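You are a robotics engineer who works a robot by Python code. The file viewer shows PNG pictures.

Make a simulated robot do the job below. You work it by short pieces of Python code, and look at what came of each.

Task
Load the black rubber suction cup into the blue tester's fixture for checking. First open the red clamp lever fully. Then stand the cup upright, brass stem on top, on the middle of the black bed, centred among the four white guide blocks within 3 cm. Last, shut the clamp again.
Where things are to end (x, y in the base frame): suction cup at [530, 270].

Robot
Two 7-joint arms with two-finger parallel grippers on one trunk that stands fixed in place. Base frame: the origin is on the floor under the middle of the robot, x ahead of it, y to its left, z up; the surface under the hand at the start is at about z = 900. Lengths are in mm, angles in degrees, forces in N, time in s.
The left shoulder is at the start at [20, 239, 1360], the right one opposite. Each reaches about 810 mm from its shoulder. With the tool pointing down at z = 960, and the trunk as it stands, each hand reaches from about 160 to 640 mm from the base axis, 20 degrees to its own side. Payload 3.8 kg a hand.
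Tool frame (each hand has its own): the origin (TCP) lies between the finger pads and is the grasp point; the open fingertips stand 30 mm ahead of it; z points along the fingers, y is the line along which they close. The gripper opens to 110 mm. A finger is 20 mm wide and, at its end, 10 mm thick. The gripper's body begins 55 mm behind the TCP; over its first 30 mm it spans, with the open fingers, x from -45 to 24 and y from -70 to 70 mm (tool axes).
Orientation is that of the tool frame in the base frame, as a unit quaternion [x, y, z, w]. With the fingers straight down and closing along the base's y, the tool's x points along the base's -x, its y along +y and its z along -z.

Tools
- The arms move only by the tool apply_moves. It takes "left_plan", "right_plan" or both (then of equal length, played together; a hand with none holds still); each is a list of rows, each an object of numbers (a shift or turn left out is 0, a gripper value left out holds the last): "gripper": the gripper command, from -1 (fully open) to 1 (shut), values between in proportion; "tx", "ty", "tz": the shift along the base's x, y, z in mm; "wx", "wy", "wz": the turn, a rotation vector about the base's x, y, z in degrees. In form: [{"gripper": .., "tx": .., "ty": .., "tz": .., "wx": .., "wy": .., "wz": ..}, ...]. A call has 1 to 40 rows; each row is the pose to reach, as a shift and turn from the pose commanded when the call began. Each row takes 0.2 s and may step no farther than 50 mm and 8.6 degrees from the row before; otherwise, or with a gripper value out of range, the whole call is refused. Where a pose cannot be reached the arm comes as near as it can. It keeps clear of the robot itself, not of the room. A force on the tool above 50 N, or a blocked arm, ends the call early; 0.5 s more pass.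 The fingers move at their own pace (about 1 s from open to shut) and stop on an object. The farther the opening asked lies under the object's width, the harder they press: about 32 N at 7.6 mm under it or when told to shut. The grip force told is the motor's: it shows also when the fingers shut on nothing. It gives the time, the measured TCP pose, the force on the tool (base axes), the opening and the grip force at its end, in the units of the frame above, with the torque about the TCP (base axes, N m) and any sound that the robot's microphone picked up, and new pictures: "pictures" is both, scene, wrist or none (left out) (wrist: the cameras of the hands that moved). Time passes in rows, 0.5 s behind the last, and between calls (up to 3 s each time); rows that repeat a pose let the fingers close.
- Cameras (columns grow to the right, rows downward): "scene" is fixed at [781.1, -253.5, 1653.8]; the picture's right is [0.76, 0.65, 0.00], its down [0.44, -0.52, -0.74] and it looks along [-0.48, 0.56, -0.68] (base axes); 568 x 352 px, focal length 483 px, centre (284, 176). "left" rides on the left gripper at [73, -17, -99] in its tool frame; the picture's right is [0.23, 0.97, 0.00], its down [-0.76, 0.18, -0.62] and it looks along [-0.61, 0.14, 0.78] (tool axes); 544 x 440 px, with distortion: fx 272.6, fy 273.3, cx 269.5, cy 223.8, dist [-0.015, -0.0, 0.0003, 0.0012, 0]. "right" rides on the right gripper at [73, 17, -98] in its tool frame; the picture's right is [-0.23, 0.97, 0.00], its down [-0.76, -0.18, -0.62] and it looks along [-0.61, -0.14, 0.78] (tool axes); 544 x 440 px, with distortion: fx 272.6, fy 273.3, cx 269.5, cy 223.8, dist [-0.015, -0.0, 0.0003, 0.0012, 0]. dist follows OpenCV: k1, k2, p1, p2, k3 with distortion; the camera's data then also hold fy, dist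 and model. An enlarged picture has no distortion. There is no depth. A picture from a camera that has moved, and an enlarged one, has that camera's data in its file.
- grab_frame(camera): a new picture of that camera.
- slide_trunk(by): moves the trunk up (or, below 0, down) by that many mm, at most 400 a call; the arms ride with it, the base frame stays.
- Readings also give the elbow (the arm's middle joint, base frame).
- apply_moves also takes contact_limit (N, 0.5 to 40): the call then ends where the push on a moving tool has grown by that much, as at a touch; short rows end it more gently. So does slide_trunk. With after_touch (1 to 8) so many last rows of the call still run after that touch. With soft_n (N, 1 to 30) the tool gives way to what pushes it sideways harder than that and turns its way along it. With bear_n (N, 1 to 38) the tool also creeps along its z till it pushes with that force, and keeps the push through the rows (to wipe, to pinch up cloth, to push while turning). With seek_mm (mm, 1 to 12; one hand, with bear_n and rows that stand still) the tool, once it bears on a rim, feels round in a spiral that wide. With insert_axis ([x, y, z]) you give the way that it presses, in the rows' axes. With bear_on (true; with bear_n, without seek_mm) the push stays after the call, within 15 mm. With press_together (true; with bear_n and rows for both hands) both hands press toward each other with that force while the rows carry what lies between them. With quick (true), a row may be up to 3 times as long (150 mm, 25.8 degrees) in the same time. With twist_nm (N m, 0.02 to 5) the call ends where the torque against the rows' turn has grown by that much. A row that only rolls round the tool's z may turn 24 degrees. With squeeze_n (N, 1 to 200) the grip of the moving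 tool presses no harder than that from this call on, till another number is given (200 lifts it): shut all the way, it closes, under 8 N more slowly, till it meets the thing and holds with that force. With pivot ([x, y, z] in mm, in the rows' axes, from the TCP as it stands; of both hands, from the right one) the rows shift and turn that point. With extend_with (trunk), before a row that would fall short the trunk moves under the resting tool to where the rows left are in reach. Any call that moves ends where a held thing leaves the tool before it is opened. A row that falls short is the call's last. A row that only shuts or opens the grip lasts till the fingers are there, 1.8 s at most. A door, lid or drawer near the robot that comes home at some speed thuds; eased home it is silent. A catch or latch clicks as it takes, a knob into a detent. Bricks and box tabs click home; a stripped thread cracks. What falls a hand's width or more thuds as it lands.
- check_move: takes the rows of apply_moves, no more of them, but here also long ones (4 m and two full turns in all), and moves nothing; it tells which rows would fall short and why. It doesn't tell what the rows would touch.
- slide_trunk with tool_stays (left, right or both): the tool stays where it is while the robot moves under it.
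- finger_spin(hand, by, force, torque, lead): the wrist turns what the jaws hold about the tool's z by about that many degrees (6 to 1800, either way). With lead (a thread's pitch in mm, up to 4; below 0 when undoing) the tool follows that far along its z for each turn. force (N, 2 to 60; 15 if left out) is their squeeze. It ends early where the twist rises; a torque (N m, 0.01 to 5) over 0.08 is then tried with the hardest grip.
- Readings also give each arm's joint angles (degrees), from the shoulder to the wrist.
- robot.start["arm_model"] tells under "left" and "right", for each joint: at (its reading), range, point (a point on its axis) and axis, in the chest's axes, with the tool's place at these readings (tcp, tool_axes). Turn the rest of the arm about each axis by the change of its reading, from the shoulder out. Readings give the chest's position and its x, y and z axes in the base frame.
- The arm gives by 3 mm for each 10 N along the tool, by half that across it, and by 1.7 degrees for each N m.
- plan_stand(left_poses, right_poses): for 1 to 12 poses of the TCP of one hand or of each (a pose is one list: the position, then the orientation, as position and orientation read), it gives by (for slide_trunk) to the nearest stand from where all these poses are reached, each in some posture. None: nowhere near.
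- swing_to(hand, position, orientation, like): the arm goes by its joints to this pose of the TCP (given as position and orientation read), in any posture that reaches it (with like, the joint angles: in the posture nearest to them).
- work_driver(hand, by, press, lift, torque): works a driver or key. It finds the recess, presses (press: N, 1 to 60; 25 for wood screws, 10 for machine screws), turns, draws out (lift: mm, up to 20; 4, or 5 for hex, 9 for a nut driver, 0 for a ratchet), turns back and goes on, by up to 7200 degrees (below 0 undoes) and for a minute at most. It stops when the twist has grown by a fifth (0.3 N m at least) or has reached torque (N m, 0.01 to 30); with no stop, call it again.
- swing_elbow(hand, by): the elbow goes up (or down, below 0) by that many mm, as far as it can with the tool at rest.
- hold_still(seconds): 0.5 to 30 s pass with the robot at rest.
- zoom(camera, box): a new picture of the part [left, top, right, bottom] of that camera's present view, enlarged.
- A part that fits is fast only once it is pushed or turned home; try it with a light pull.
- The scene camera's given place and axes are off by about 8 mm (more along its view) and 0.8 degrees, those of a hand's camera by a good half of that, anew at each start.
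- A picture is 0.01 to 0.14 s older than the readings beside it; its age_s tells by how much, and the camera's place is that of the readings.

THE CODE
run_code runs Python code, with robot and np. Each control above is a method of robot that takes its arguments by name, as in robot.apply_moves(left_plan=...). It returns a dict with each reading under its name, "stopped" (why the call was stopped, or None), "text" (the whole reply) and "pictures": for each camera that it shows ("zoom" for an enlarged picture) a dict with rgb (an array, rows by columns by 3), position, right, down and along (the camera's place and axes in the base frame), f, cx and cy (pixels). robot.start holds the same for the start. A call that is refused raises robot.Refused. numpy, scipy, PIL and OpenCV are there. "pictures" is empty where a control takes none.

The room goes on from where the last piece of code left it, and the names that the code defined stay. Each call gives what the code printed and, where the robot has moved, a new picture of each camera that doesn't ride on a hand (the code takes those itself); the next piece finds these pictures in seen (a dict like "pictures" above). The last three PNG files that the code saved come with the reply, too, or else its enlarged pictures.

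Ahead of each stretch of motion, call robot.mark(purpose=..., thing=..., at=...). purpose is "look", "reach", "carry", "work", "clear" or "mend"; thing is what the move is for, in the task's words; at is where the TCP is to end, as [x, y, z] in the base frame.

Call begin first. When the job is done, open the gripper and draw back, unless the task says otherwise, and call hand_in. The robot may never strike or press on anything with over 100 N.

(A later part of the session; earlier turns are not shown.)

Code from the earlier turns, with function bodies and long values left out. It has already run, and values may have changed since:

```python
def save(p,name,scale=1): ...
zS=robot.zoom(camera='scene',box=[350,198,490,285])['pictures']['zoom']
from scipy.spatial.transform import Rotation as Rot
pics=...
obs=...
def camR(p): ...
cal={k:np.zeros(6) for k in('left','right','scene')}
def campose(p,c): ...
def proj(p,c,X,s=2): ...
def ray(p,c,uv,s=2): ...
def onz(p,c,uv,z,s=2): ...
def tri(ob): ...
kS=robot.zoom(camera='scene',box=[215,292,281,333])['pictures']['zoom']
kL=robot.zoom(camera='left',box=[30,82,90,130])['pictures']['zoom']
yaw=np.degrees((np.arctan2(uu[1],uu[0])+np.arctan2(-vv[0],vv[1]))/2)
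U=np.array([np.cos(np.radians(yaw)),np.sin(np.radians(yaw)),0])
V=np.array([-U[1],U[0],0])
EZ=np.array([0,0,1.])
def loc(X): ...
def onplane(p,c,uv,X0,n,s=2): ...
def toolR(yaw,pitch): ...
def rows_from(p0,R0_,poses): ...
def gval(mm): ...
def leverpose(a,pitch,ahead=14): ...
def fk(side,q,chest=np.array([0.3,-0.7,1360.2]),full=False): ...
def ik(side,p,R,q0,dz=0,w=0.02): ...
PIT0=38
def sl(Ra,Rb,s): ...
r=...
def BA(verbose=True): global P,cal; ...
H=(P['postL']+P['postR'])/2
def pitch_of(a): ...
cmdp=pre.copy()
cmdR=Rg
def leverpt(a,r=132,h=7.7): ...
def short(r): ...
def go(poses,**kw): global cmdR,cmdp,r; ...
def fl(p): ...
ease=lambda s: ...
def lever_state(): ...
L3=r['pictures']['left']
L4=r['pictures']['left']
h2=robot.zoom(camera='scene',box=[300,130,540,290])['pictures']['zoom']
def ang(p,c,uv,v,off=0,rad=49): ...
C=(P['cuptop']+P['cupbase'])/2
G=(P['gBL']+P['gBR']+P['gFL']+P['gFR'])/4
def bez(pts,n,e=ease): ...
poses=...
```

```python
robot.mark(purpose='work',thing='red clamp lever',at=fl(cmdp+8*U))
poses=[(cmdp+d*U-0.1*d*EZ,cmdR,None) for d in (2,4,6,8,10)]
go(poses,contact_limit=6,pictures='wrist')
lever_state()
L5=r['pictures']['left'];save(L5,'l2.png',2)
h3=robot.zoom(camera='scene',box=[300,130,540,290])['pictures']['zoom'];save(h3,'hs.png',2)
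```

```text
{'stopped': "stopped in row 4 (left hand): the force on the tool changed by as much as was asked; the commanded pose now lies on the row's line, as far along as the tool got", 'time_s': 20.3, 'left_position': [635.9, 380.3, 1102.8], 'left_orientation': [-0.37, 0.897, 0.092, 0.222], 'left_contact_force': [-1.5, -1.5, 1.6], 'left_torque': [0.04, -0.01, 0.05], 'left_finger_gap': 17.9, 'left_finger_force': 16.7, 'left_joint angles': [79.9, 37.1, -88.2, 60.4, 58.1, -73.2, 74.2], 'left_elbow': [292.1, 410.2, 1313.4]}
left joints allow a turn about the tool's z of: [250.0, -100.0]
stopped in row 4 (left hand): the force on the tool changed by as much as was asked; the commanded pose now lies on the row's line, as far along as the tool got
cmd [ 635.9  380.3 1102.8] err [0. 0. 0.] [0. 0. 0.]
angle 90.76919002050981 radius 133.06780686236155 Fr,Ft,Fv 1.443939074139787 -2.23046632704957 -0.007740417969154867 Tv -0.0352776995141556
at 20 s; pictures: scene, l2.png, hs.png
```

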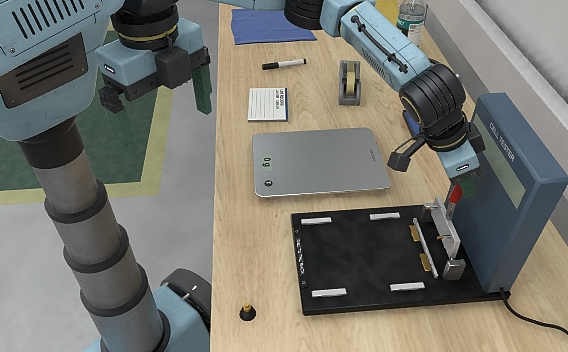

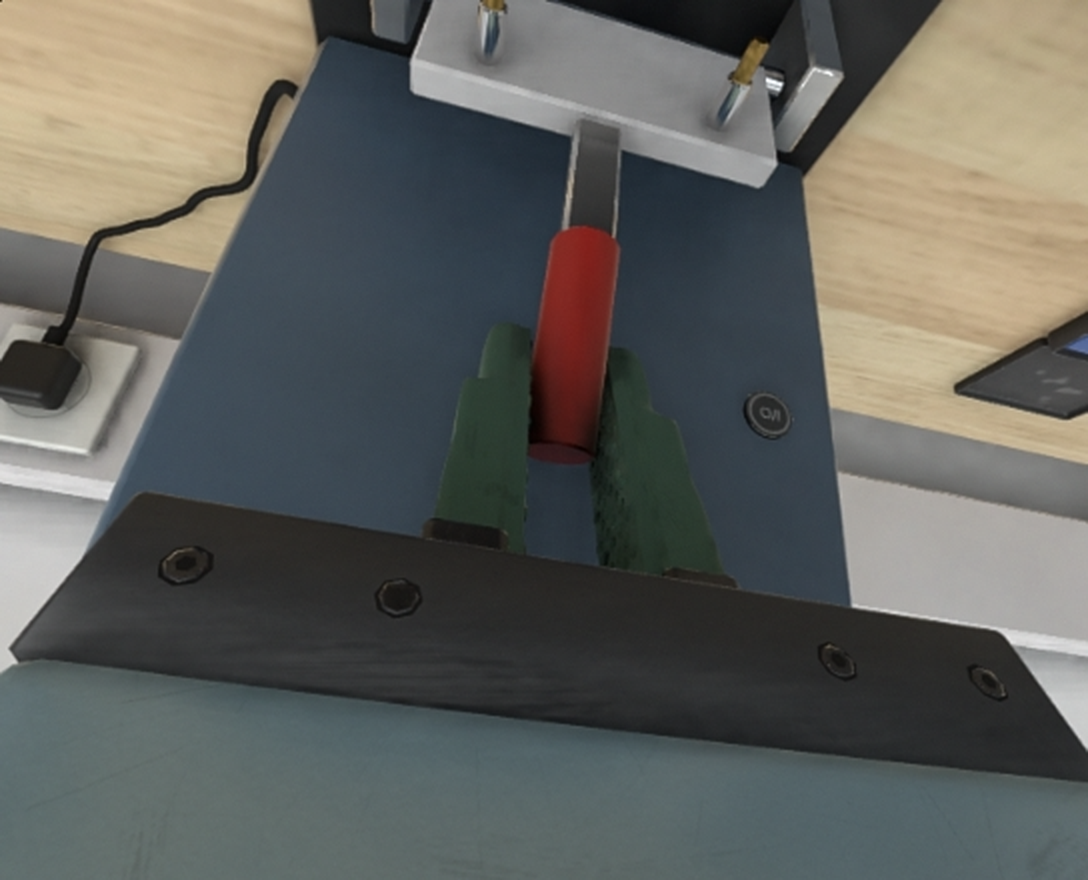

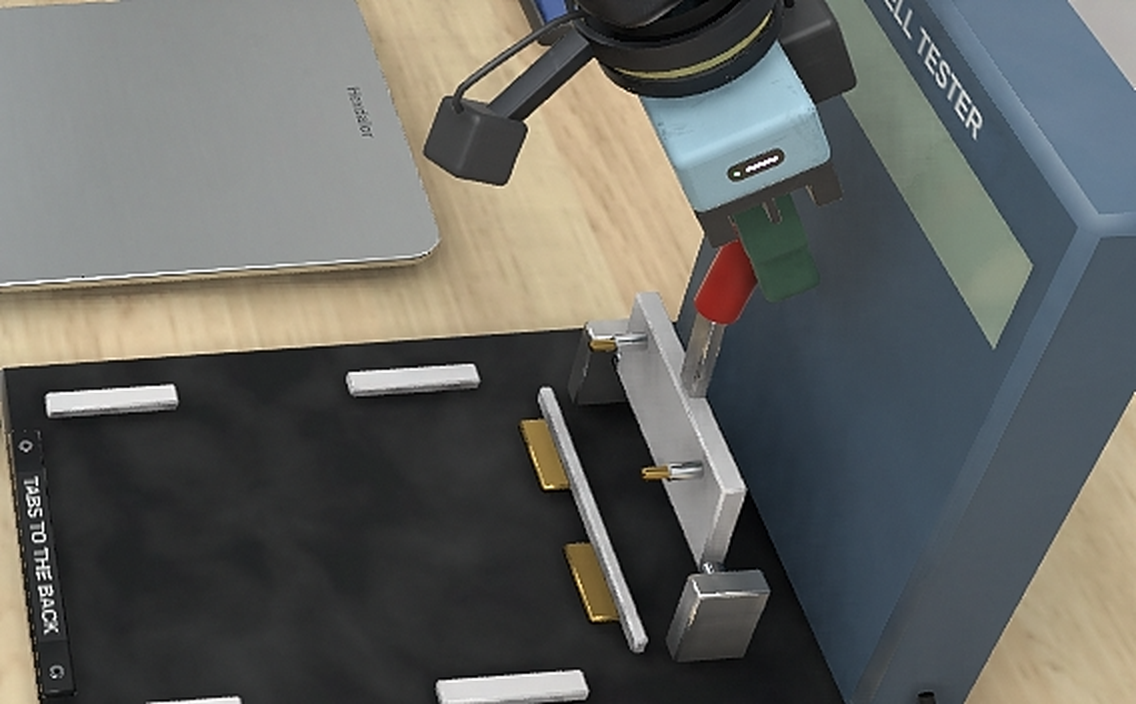

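```python
openp,openR=cmdp.copy(),cmdR
Rc=toolR(27.6,90);prec=C+[0,0,30+30+30]
pts,ss=bez([cmdp,cmdp-80*U+15*EZ,prec+[15,40,45],prec],15)
q=np.array(r['left_joint angles']);dm=[]
for p,s in zip(pts,ss):
    q,e=ik('left',p,sl(cmdR,Rc,s),q);J=fk('left',q,full=True)[2]
    seg=J[3]+np.linspace(0,1,30)[:,None]*(J[5]-J[3]);dm.append(np.linalg.norm(seg-[366,91,1275],axis=1).min())
print(np.round(dm));assert min(dm)>80
robot.mark(purpose='clear',thing='red clamp lever',at=fl(cmdp))
go([(cmdp,cmdR,gval(42))])
robot.mark(purpose='reach',thing='black rubber suction cup',at=fl(C+[0,0,48.5]))
go([(p,sl(cmdR,Rc,s),None) for p,s in zip(pts,ss)],pictures='wrist')
L6=r['pictures']['left'];save(L6,'l2.png',2)
uv=proj(L6,cal['left'],C+[0,0,15],1);print(uv)
k6=robot.zoom(camera='left',box=[int(uv[0]-60),int(uv[1]-48),int(uv[0]+60),int(uv[1]+48)])['pictures']['zoom'];save(k6,'k6.png',2)
print(proj(k6,cal['left'],P['cuptop']),proj(k6,cal['left'],P['cupbase']))
```

```text
[278. 273. 262. 244. 222. 196. 169. 144. 122. 105.  95.  91.  91.  93.  95.]
{'stopped': None, 'time_s': 21.1, 'left_position': [636.0, 381.8, 1102.8], 'left_orientation': [-0.37, 0.897, 0.092, 0.222], 'left_contact_force': [0.5, 0.4, -0.3], 'left_mean force': [-0.58, -0.39, 0.72], 'left_torque': [0.01, -0.01, 0.04], 'left_finger_gap': 42.0, 'left_finger_force': 0.0, 'left_joint angles': [79.9, 37.0, -88.2, 60.3, 58.1, -73.1, 74.2], 'left_elbow': [290.4, 406.0, 1311.6]}
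left joints allow a turn about the tool's z of: [250.0, -100.0]
cmd [ 635.9  380.3 1102.8] err [0.1 1.5 0. ] [0. 0. 0.]
{'stopped': None, 'time_s': 24.4, 'left_position': [440.6, 50.6, 989.1], 'left_orientation': [-0.238, 0.971, 0.001, 0.001], 'left_contact_force': [-0.4, 0.0, -0.2], 'left_torque': [0.03, 0.02, 0.0], 'left_finger_gap': 42.0, 'left_finger_force': 0.0, 'left_joint angles': [65.6, 18.5, -88.5, 85.7, 67.0, -82.2, 96.0], 'left_elbow': [308.2, 311.9, 1230.8]}
left joints allow a turn about the tool's z of: [270.0, -80.0]
cmd [440.82  49.82 988.97] err [-0.22  0.78  0.13] [ 0.14 -0.08 -0.06]
[277.09 148.52]
[548.63 534.56] [541.97 367.89]
at 24 s; pictures: scene, l2.png, k6.png
```

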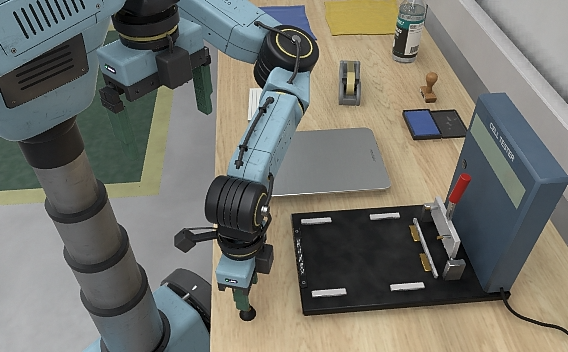

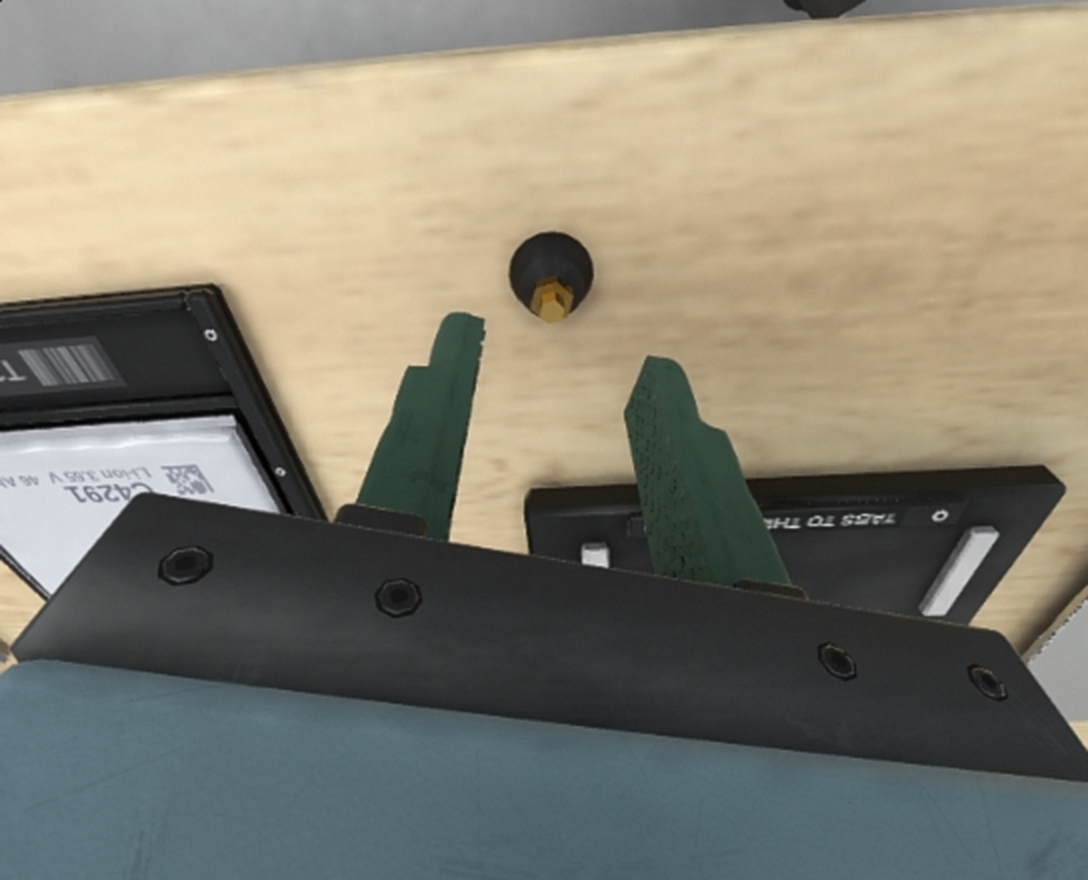

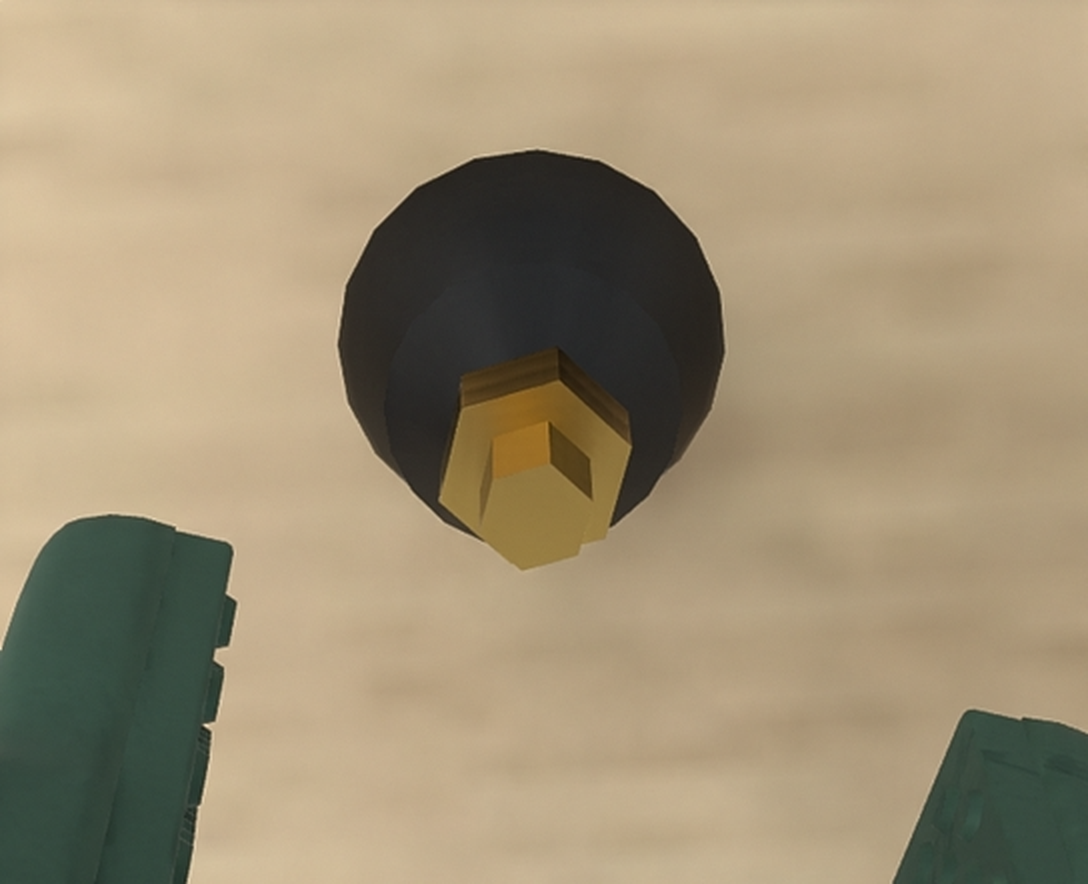

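```python
pics['k6']=(k6,'left');pics['kS']=(kS,'scene');pics['kL']=(kL,'left');pics['L6']=(L6,'left')
obs['cuptop']=dict(k6=(536,516),kS=(547,213),kL=(392,535),cR=(99,555))
obs['cupbase']['k6']=(531,348)
obs['scrL']['L6']=(939,515)
obs['hexTopA']=dict(k6=(559,379),kS=(484,240),kL=(470,454))
obs['hexTopB']=dict(k6=(461,409),kS=(499,296),kL=(383,433))
obs['hexBotB']=dict(k6=(462,376),kS=(504,329),kL=(427,414))
obs['hexBotA']=dict(k6=(557,347),kL=(511,436))
Hkeep=H.copy();BA()
for n in ['cuptop','cupbase','hexTopA','hexTopB','hexBotA','hexBotB','bedFL','bedFR','gFL','tip']: print(n,P[n],[np.round(np.linalg.norm(proj(pics[k][0],cal[pics[k][1]],P[n])-uv),1).item() for k,uv in obs[n].items()])
pm=np.array(r['left_position']);Rm=Rot.from_quat(r['left_orientation'])
print(proj(k6,cal['left'],pm+Rm.apply([10,21,30])),proj(k6,cal['left'],pm+Rm.apply([10,-21,30])))
print(onz(k6,cal['left'],(536,516),P['cuptop'][2]),onz(k6,cal['left'],(531,348),P['cupbase'][2]))
print('dia',np.linalg.norm(onz(k6,cal['left'],(338,346),P['cupbase'][2])-onz(k6,cal['left'],(725,350),P['cupbase'][2])))
```

```text
{'left': array([-4.52, -1.68,  1.58, -0.37, -0.18, -0.54]), 'right': array([ -1.57,  -3.12, -12.93,   0.01,   0.38,  -0.08]), 'scene': array([ 1.79,  4.11, -4.42, -0.4 , -0.15,  0.01])} 113.28185366426834
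cuptop [440.72  48.   927.89] [9.1, 8.7, 3.1, 1.4]
cupbase [440.41  48.29 898.13] [2.1, 1.7, 3.3, 0.9]
hexTopA [436.02  47.19 914.37] [2.8, 32.1, 18.7]
hexTopB [440.47  41.87 919.25] [3.4, 0.9, 53.8]
hexBotA [436.37  47.14 907.92] [2.7, 16.6]
hexBotB [440.56  41.95 913.12] [3.3, 0.8, 54.4]
bedFL [362.26 266.92 919.13] [1.3, 2.6, 1.5]
bedFR [521.78 106.36 919.11] [0.6, 1.1, 1.7]
gFL [414.2  278.53 927.69] [0.9, 0.4, 2.3]
tip [527.69 272.89 968.27] [1.4, 1.2, 4.1, 1.2]
[959.87 703.99] [243.53 545.6 ]
[440.28  48.44 927.89] [440.35  48.31 898.13]
dia 30.14946425133794
at 24 s; pictures: none, as the robot has not moved
```

```python
for n in ['hexTopA','hexTopB','hexBotA','hexBotB']: obs.pop(n)
BA();print(P['cuptop'],P['cupbase'],P['bedFL'],P['bedFR'])
gc=np.array([440.4,48.0,946.8])
robot.mark(purpose='reach',thing='black rubber suction cup',at=fl(gc))
go([(cmdp+(gc-cmdp)*ease(s),Rc,gval(32)) for s in np.linspace(0,1,5)[1:]]+[(gc,Rc,1)],squeeze_n=12,pictures='wrist')
L7=r['pictures']['left']
uv=proj(L7,cal['left'],gc-[0,0,30],1)
k7=robot.zoom(camera='left',box=[int(uv[0]-60),int(uv[1]-48),int(uv[0]+60),int(uv[1]+48)])['pictures']['zoom'];save(k7,'k6.png',2)
s7=robot.zoom(camera='scene',box=[195,270,300,335])['pictures']['zoom'];save(s7,'s7.png',2)
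```

```text
{'left': array([-4.83, -1.75,  1.61, -0.4 , -0.1 , -0.44]), 'right': array([ -1.2 ,  -3.3 , -13.17,   0.04,   0.36,  -0.03]), 'scene': array([ 1.08,  2.72, -5.37, -0.44, -0.09,  0.14])} 31.254221824976337
[440.46  48.6  927.56] [440.44  48.53 897.76] [362.08 267.57 919.06] [521.35 106.88 919.  ]
{'stopped': None, 'time_s': 27.6, 'left_position': [441.3, 49.3, 945.8], 'left_orientation': [-0.238, 0.971, 0.001, 0.001], 'left_contact_force': [-0.9, 0.4, -0.2], 'left_torque': [0.01, 0.01, 0.01], 'left_finger_gap': 13.2, 'left_finger_force': 9.0, 'left_joint angles': [63.0, 16.5, -91.4, 80.2, 65.3, -77.3, 94.3], 'left_elbow': [301.5, 302.9, 1214.1]}
left joints allow a turn about the tool's z of: [270.0, -130.0]
cmd [440.4  48.  946.8] err [ 0.9  1.3 -1. ] [ 0.14 -0.08 -0.06]
at 28 s; pictures: scene, k6.png, s7.png
```

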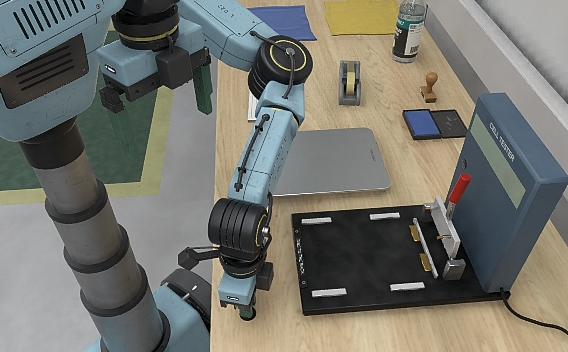

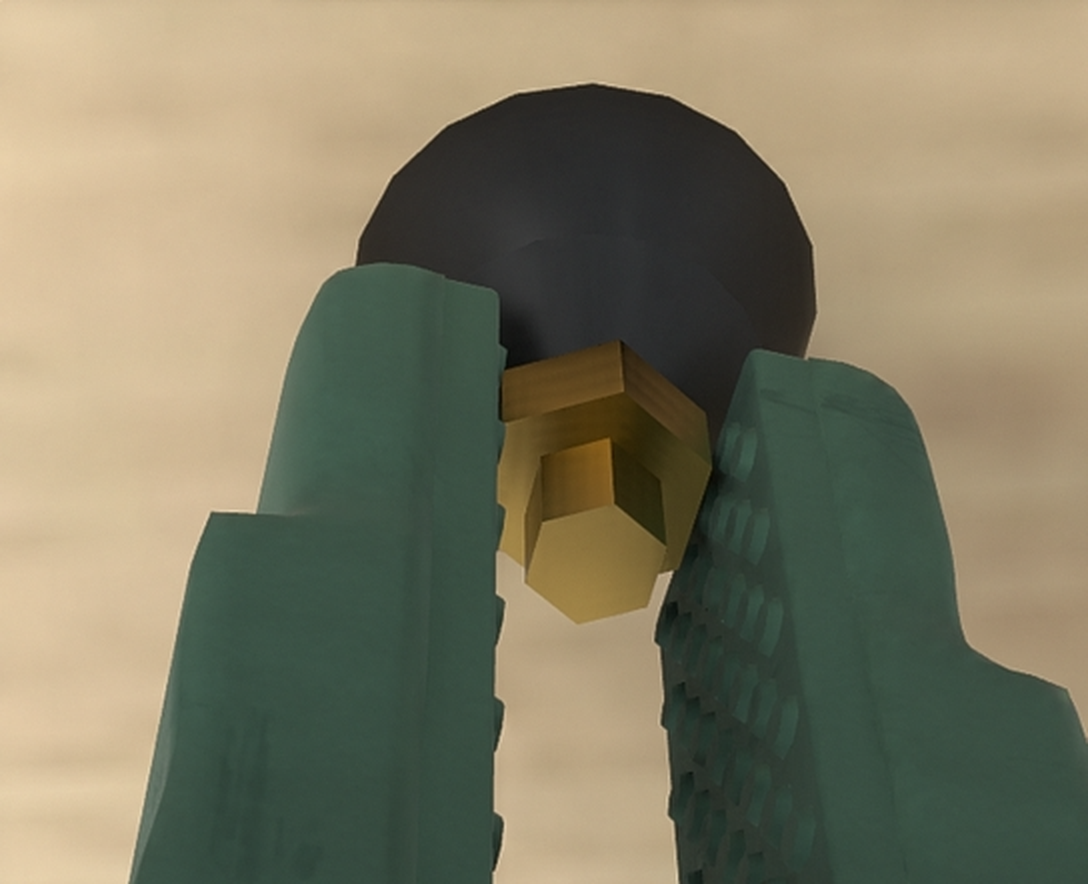

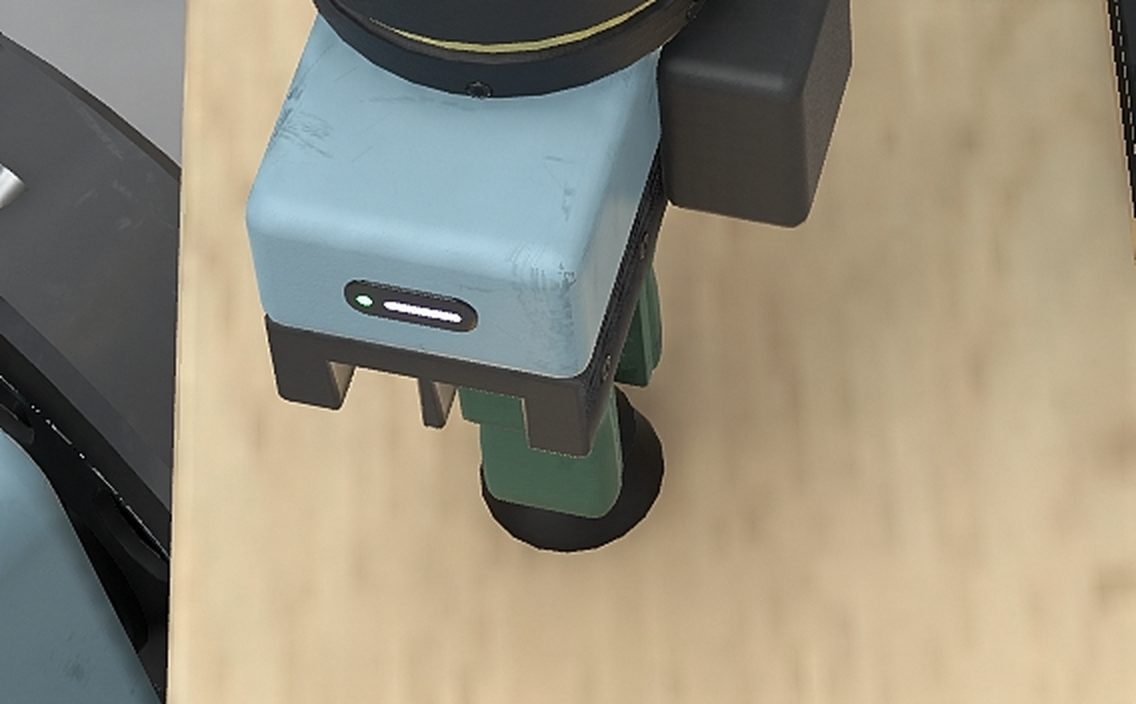

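```python
tp=np.array([526,269.5,967.])
robot.mark(purpose='carry',thing='black rubber suction cup',at=fl(tp))
pts,ss=bez([cmdp,cmdp+[0,5,95],tp+[-5,-15,75],tp+[0,0,8]],13)
print(pts)
go([(p,Rc,None) for p in pts])
assert not r['stopped'] and r['left_finger_gap']>10
go([(tp+[0,0,d],Rc,None) for d in (5,3,1.5,0,-1.5,-3,-4.5)],contact_limit=2.5,pictures='wrist')
L8=r['pictures']['left'];save(L8,'l2.png',2)
k8=robot.zoom(camera='left',box=[int(uv[0]-60),int(uv[1]-48),int(uv[0]+60),int(uv[1]+48)])['pictures']['zoom'];save(k8,'k6.png',2)
s8=robot.zoom(camera='scene',box=[280,180,520,330])['pictures']['zoom'];save(s8,'s7.png',2)
```

```text
[[ 440.47   48.44  951.66]
 [ 441.46   51.6   964.79]
 [ 445.07   61.58  982.45]
 [ 452.18   80.3   999.23]
 [ 462.07  105.84 1011.78]
 [ 473.59  135.3  1019.36]
 [ 485.73  166.21 1022.1 ]
 [ 497.62  196.45 1020.26]
 [ 508.42  223.92 1014.09]
 [ 517.21  246.39 1003.94]
 [ 523.02  261.45  991.13]
 [ 525.52  268.12  979.65]
 [ 526.    269.5   975.  ]]
{'stopped': None, 'time_s': 30.7, 'left_position': [526.5, 270.8, 974.0], 'left_orientation': [-0.238, 0.971, 0.0, 0.001], 'left_contact_force': [0.2, -0.2, 0.5], 'left_torque': [0.02, -0.01, -0.02], 'left_finger_gap': 13.1, 'left_finger_force': 10.1, 'left_joint angles': [66.5, 36.6, -85.7, 69.3, 75.5, -74.3, 61.5], 'left_elbow': [273.0, 406.0, 1251.7]}
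left joints allow a turn about the tool's z of: [230.0, -110.0]
cmd [526.  269.5 975. ] err [ 0.5  1.3 -1. ] [ 0.03 -0.11 -0.06]
{'stopped': "stopped in row 5 (left hand): the force on the tool changed by as much as was asked; the commanded pose now lies on the row's line, as far along as the tool got", 'time_s': 32.1, 'left_position': [528.1, 271.6, 967.6], 'left_orientation': [-0.238, 0.971, 0.002, -0.001], 'left_contact_force': [0.5, 0.4, 1.0], 'left_torque': [0.01, -0.03, -0.02], 'left_finger_gap': 13.1, 'left_finger_force': 9.5, 'left_joint angles': [65.9, 35.9, -85.7, 68.2, 75.3, -73.8, 61.2], 'left_elbow': [275.4, 404.6, 1251.0]}
left joints allow a turn about the tool's z of: [230.0, -110.0]
stopped in row 5 (left hand): the force on the tool changed by as much as was asked; the commanded pose now lies on the row's line, as far along as the tool got
cmd [528.1 271.6 967.6] err [0. 0. 0.] [0. 0. 0.]
at 32 s; pictures: scene, l2.png, k6.png, s7.png
```

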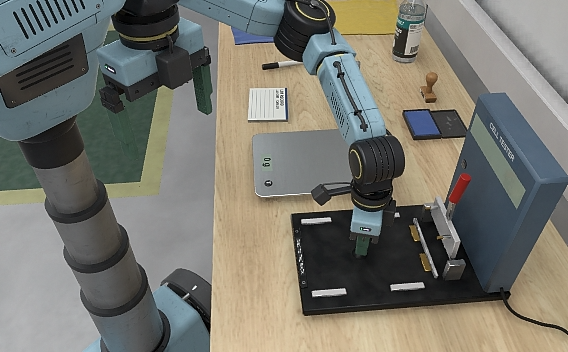

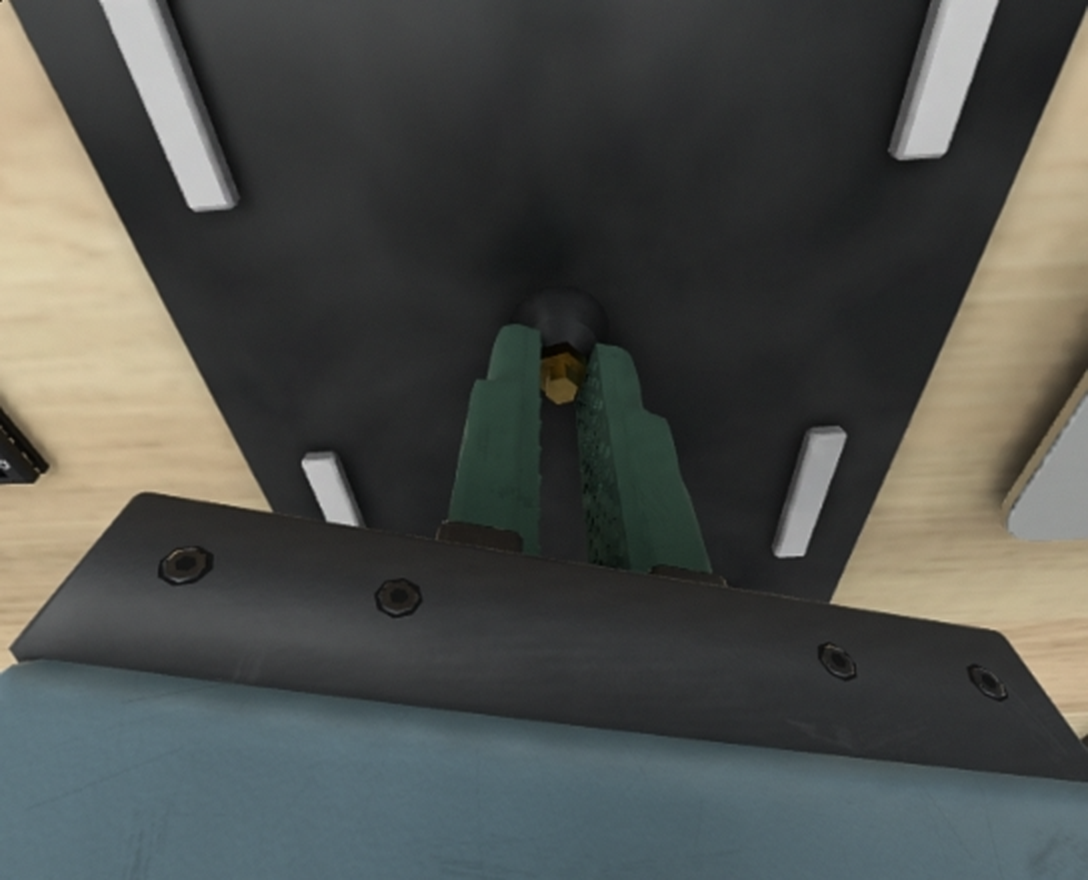

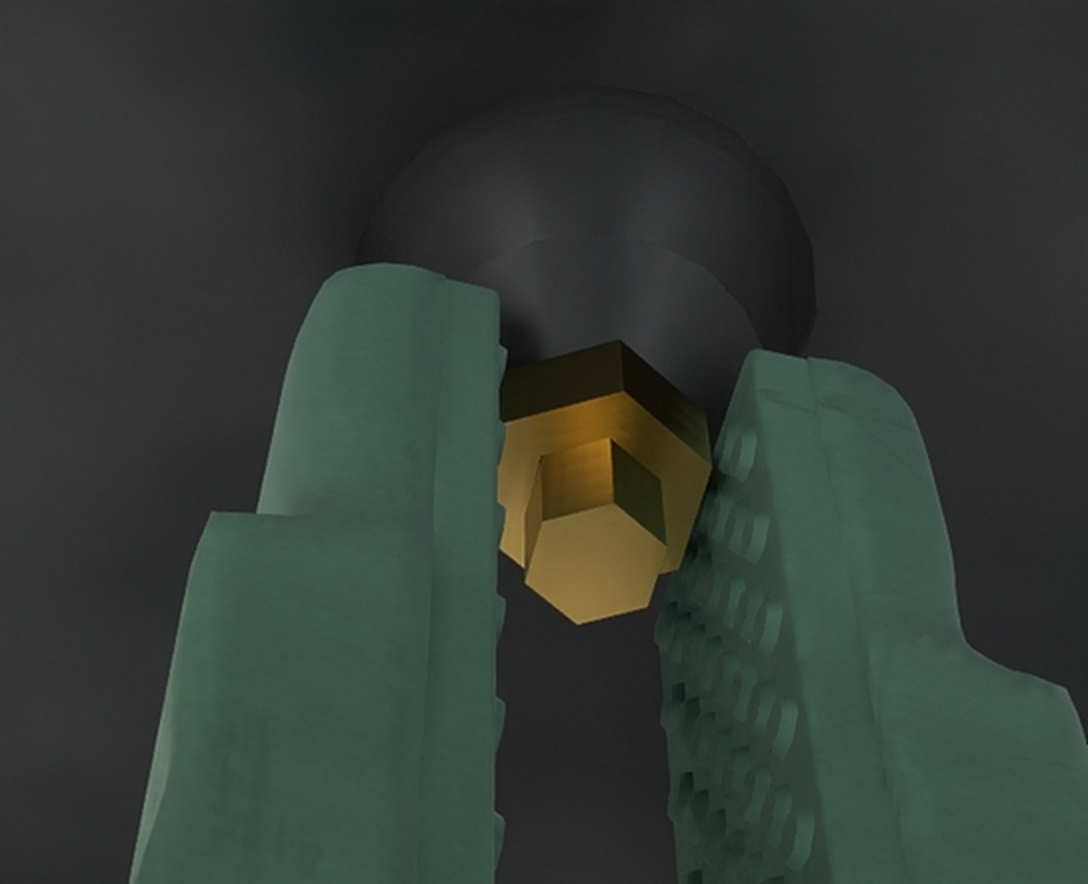

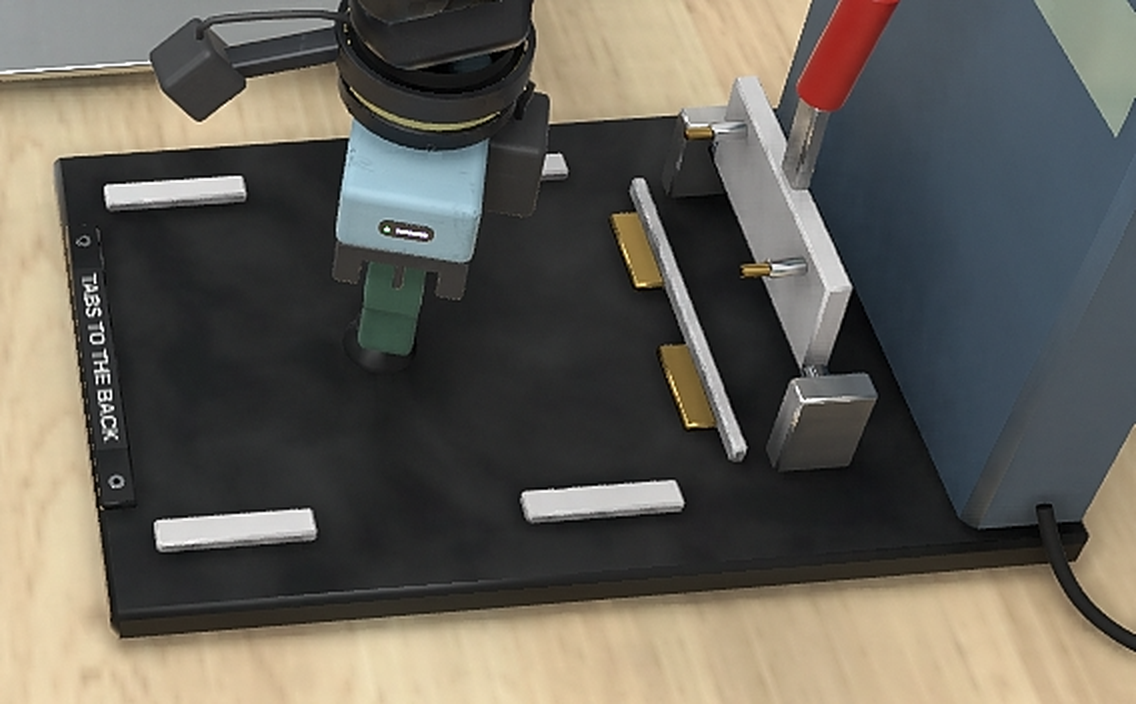

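```python
H=Hkeep
go_,Ro=leverpose(89.5,62);go_=go_+[0,-0.5,1];print(go_,openp)
pts,ss=bez([cmdp,cmdp+[0,0,90],go_-70*U+20*EZ,go_],12)
poses=[(p,sl(cmdR,Ro,ease(np.clip((s-0.08)/0.75,0,1))),None) for p,s in zip(pts,ss)]+[(go_,Ro,1)]
t=robot.check_move(left_plan=rows_from(cmdp,cmdR,poses))['text'];print(t);assert 'every row' in t
robot.mark(purpose='clear',thing='black rubber suction cup',at=fl(cmdp))
go([(cmdp,cmdR,gval(42))])
robot.mark(purpose='reach',thing='red clamp lever',at=fl(go_))
go(poses,squeeze_n=15,pictures='wrist')
lever_state()
save(r['pictures']['left'],'l2.png',2)
h4=robot.zoom(camera='scene',box=[300,130,540,290])['pictures']['zoom'];save(h4,'hs.png',2)
```

```text
[ 633.49  377.94 1103.12] [ 635.9  380.3 1102.8]
every row is in reach
{'stopped': None, 'time_s': 32.9, 'left_position': [528.3, 272.0, 967.6], 'left_orientation': [-0.238, 0.971, 0.002, -0.001], 'left_contact_force': [0.3, 0.2, 0.5], 'left_mean force': [0.12, 0.1, -0.06], 'left_torque': [-0.01, -0.02, 0.0], 'left_finger_gap': 42.4, 'left_finger_force': 0.0, 'left_joint angles': [65.9, 35.9, -85.6, 68.1, 75.3, -73.8, 61.1], 'left_elbow': [275.4, 404.6, 1251.0]}
left joints allow a turn about the tool's z of: [230.0, -110.0]
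cmd [528.1 271.6 967.6] err [0.2 0.4 0. ] [0. 0. 0.]
{'stopped': None, 'time_s': 37.3, 'left_position': [632.3, 377.4, 1103.9], 'left_orientation': [-0.368, 0.898, 0.091, 0.224], 'left_contact_force': [0.6, -0.4, -0.5], 'left_torque': [0.0, -0.01, 0.01], 'left_finger_gap': 17.8, 'left_finger_force': 12.8, 'left_joint angles': [78.6, 37.8, -85.3, 62.8, 56.0, -74.9, 74.6], 'left_elbow': [289.8, 413.6, 1307.0]}
left joints allow a turn about the tool's z of: [250.0, -100.0]
cmd [ 633.49  377.94 1103.12] err [-1.19 -0.54  0.78] [-0.07 -0.04 -0.24]
angle 88.78724096018634 radius 133.93633598027415 Fr,Ft,Fv -0.4943146339084381 0.16244753702234022 -0.7065860460123327 Tv -0.007096822131999946
at 37 s; pictures: scene, l2.png, hs.png
```

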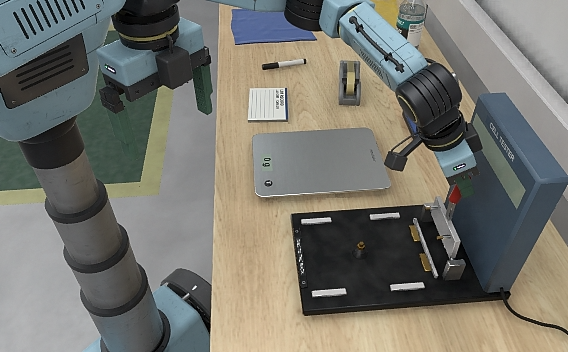

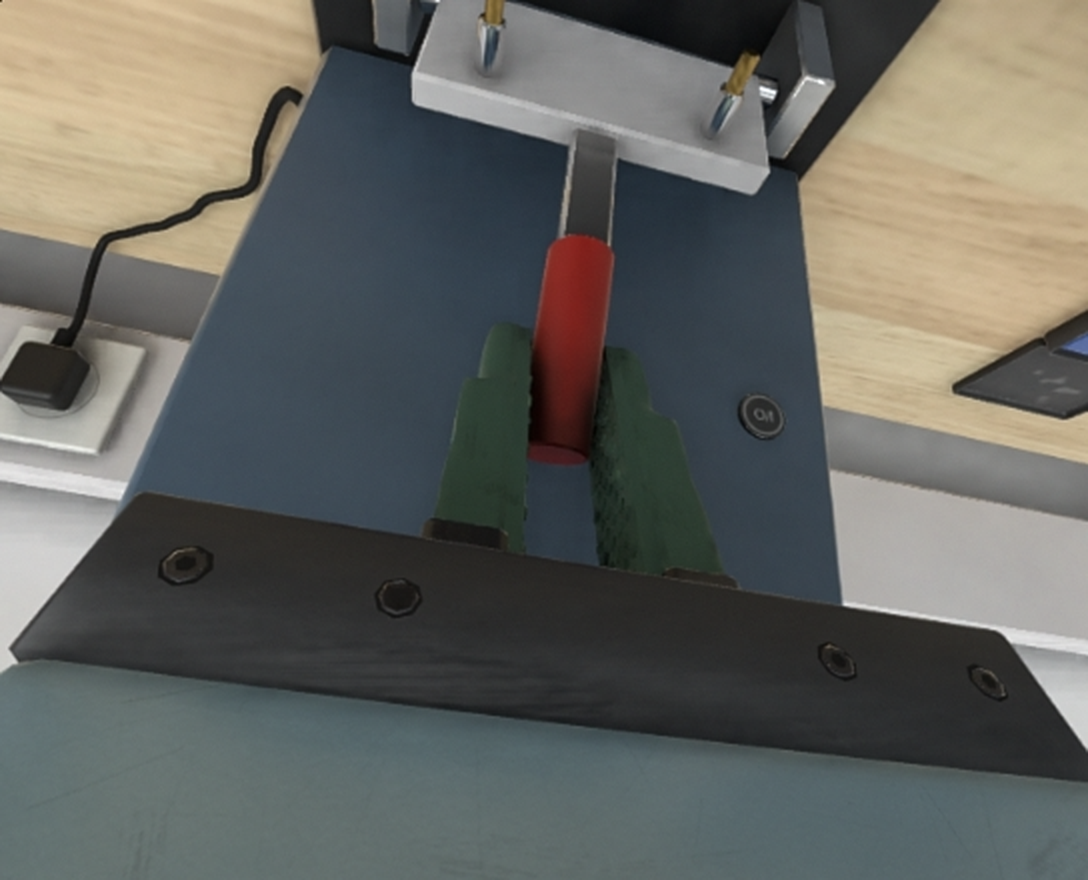

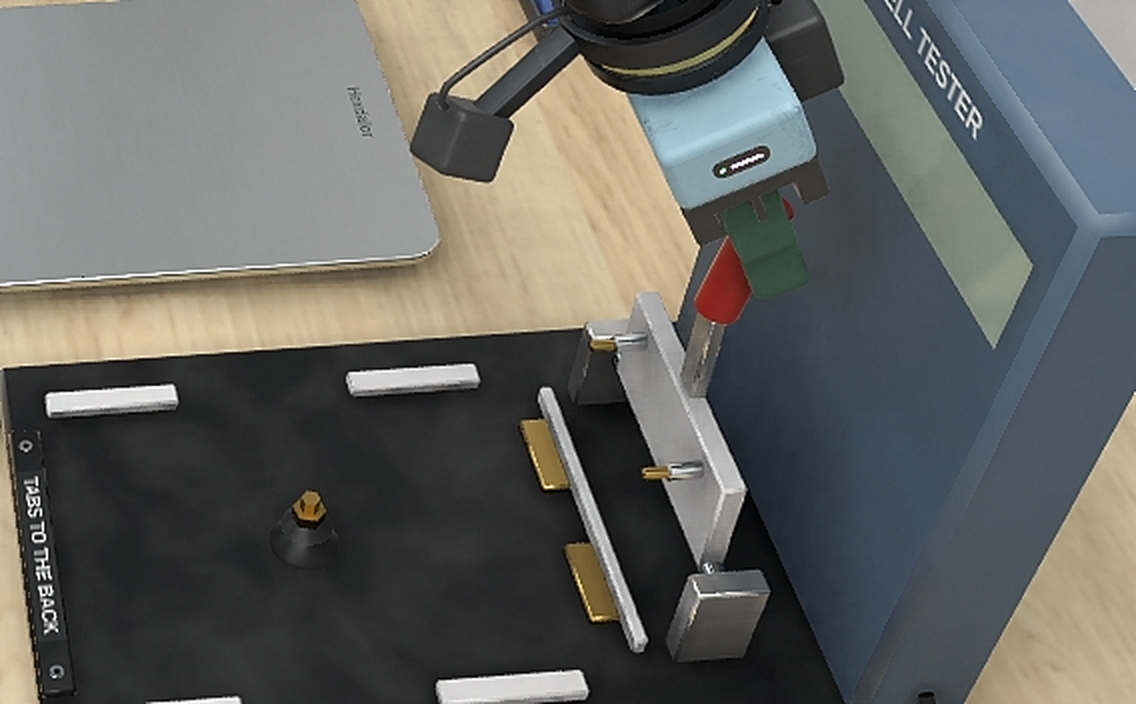

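```python
def lp(a):
    R=toolR(yaw,PIT0+2+(62-PIT0-2)*np.clip(a,0,89.5)/89.5);return leverpt(a,r=132.7)-14*R.apply([0,0,1]),R
robot.mark(purpose='work',thing='red clamp lever',at=fl(lp(-2)[0]))
go([(*lp(a),None) for a in [87.5,84,79,73,67,61,55,49,43,37,31,25,20,15,11,8]])
lever_state()
assert not r['stopped'] and np.linalg.norm(r['left_contact_force'])<15
go([(*lp(a),None) for a in [6,4,2,0.5,-1,-2,-3,-4,-5,-6]],contact_limit=7,pictures='wrist')
lever_state()
L9=r['pictures']['left'];save(L9,'l2.png',2)
zS2=robot.zoom(camera='scene',box=[350,198,490,285])['pictures']['zoom'];save(zS2,'hs.png',2)
```

```text
{'stopped': None, 'time_s': 40.9, 'left_position': [530.5, 276.7, 993.5], 'left_orientation': [-0.346, 0.843, 0.159, 0.381], 'left_contact_force': [-4.9, -1.4, 1.0], 'left_torque': [0.32, 0.0, 0.2], 'left_finger_gap': 17.8, 'left_finger_force': 16.6, 'left_joint angles': [65.7, 35.1, -98.9, 90.2, 22.3, -86.7, 116.4], 'left_elbow': [275.2, 397.6, 1241.5]}
left joints allow a turn about the tool's z of: [310.0, -130.0]
cmd [533.62 279.29 993.15] err [-3.12 -2.59  0.35] [ 0.68 -0.33 -0.05]
angle 7.857843570985533 radius 136.87075923580974 Fr,Ft,Fv 4.57298869127663 0.11423117968870677 2.4586023808340753 Tv -0.22544701905724523
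{'stopped': "stopped in row 8 (left hand): the force on the tool changed by as much as was asked; the commanded pose now lies on the row's line, as far along as the tool got", 'time_s': 43.1, 'left_position': [528.4, 274.7, 972.1], 'left_orientation': [-0.346, 0.837, 0.163, 0.393], 'left_contact_force': [0.2, -0.9, 3.9], 'left_torque': [0.11, 0.0, 0.06], 'left_finger_gap': 17.8, 'left_finger_force': 16.2, 'left_joint angles': [62.9, 33.3, -99.6, 87.2, 18.7, -85.9, 118.5], 'left_elbow': [272.9, 391.5, 1223.2]}
left joints allow a turn about the tool's z of: [310.0, -130.0]
heard: click
stopped in row 8 (left hand): the force on the tool changed by as much as was asked; the commanded pose now lies on the row's line, as far along as the tool got
cmd [528.4 274.7 972.1] err [0. 0. 0.] [0. 0. 0.]
angle -1.0507227315639676 radius 137.02413561185912 Fr,Ft,Fv 0.6474217248210586 3.8772464834830105 -0.7796183787907734 Tv -0.07749741280092805
at 43 s; pictures: scene, l2.png, hs.png
```

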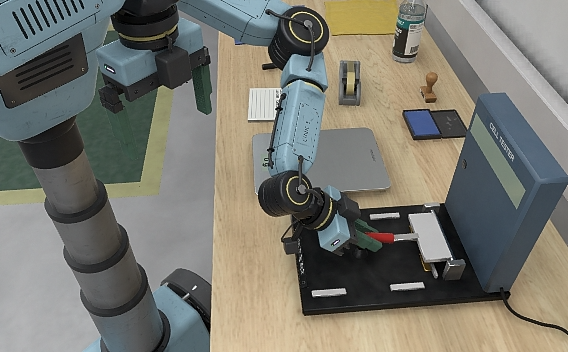

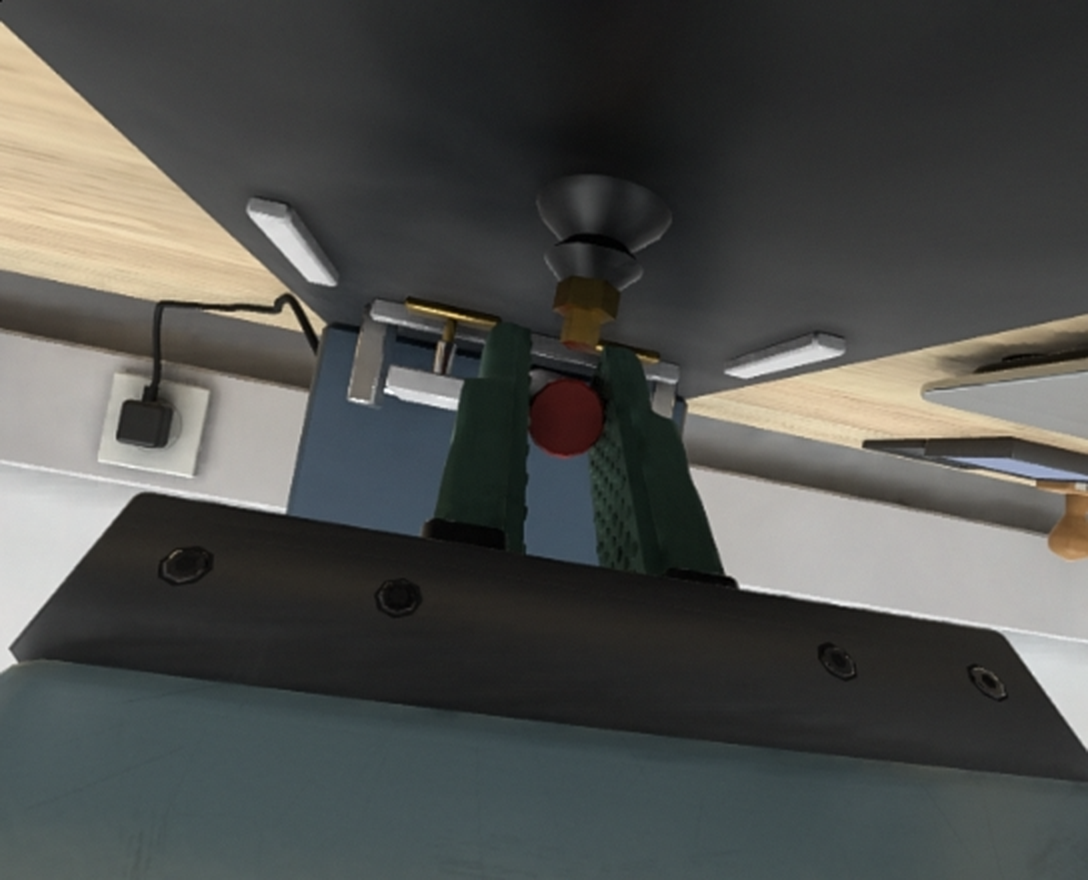

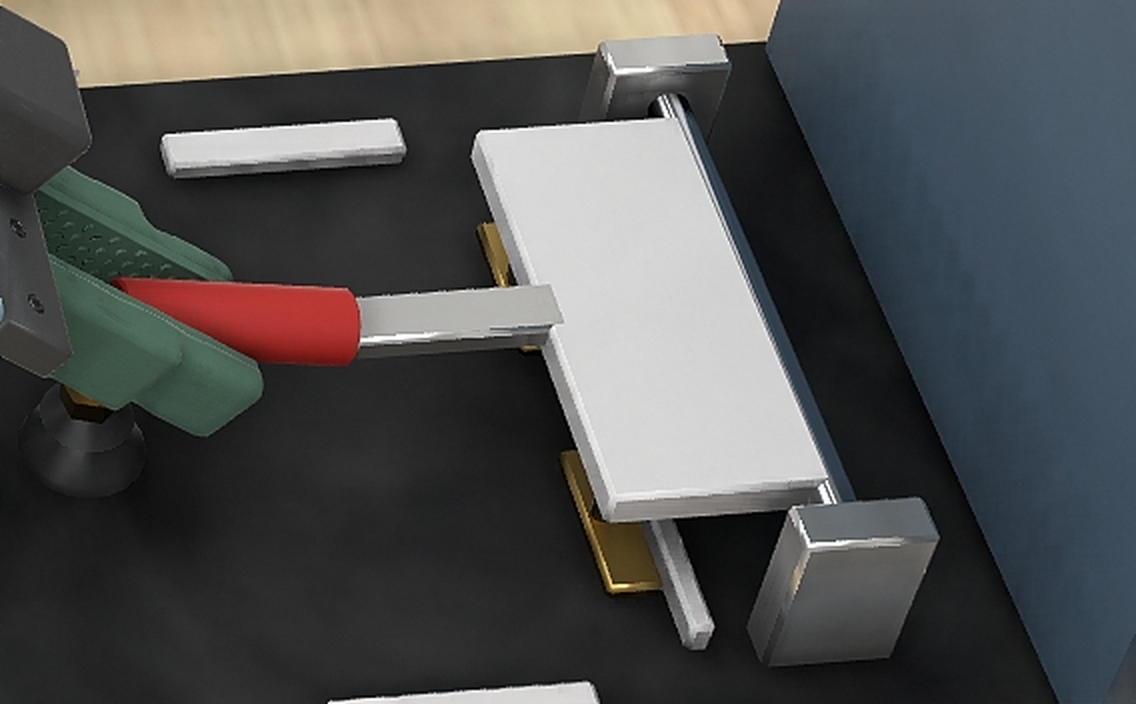

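```python
end=cmdp-70*U+135*EZ;Re=toolR(yaw,58)
pts,ss=bez([cmdp,cmdp-12*U+60*EZ,end],7)
poses=[(p,sl(cmdR,Re,s**1.5),-1) for p,s in zip(pts,ss)]
t=robot.check_move(left_plan=rows_from(cmdp,cmdR,poses))['text'];print(t);assert 'every row' in t
robot.mark(purpose='clear',thing='red clamp lever',at=fl(end))
go([(cmdp,cmdR,gval(50))]+poses,pictures='wrist')
save(r['pictures']['left'],'l2.png',2)
zS3=robot.zoom(camera='scene',box=[350,198,490,285])['pictures']['zoom'];save(zS3,'hs.png',2)
s9=robot.zoom(camera='scene',box=[280,180,520,330])['pictures']['zoom'];save(s9,'s7.png',2)
print('cup',onz(zS3,cal['scene'],(83,441),919.5),'guides',(P['gBL']+P['gBR']+P['gFL']+P['gFR'])/4)
def redc(p):
    a=p['rgb'].astype(float);m=(a[...,0]>100)&(a[...,0]>2*a[...,1])&(a[...,0]>2*a[...,2]);return np.argwhere(m).mean(0)
print(redc(zS),redc(zS3))
```

```text
every row is in reach
{'stopped': None, 'time_s': 45.6, 'left_position': [481.1, 226.8, 1104.9], 'left_orientation': [-0.364, 0.89, 0.1, 0.254], 'left_contact_force': [-0.5, -0.6, -0.8], 'left_torque': [-0.03, 0.02, 0.02], 'left_finger_gap': 109.9, 'left_finger_force': 0.1, 'left_joint angles': [73.2, 40.2, -85.7, 109.1, 46.2, -99.8, 111.2], 'left_elbow': [273.6, 423.0, 1283.0]}
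left joints allow a turn about the tool's z of: [300.0, -80.0]
cmd [ 478.72  225.38 1107.1 ] err [ 2.38  1.42 -2.2 ] [-0.5  -0.06 -0.42]
cup [524.15 273.43 919.5 ] guides [523.26 268.97 927.69]
[160.62 114.83] [160.17 114.57]
at 46 s; pictures: scene, l2.png, hs.png, s7.png
```

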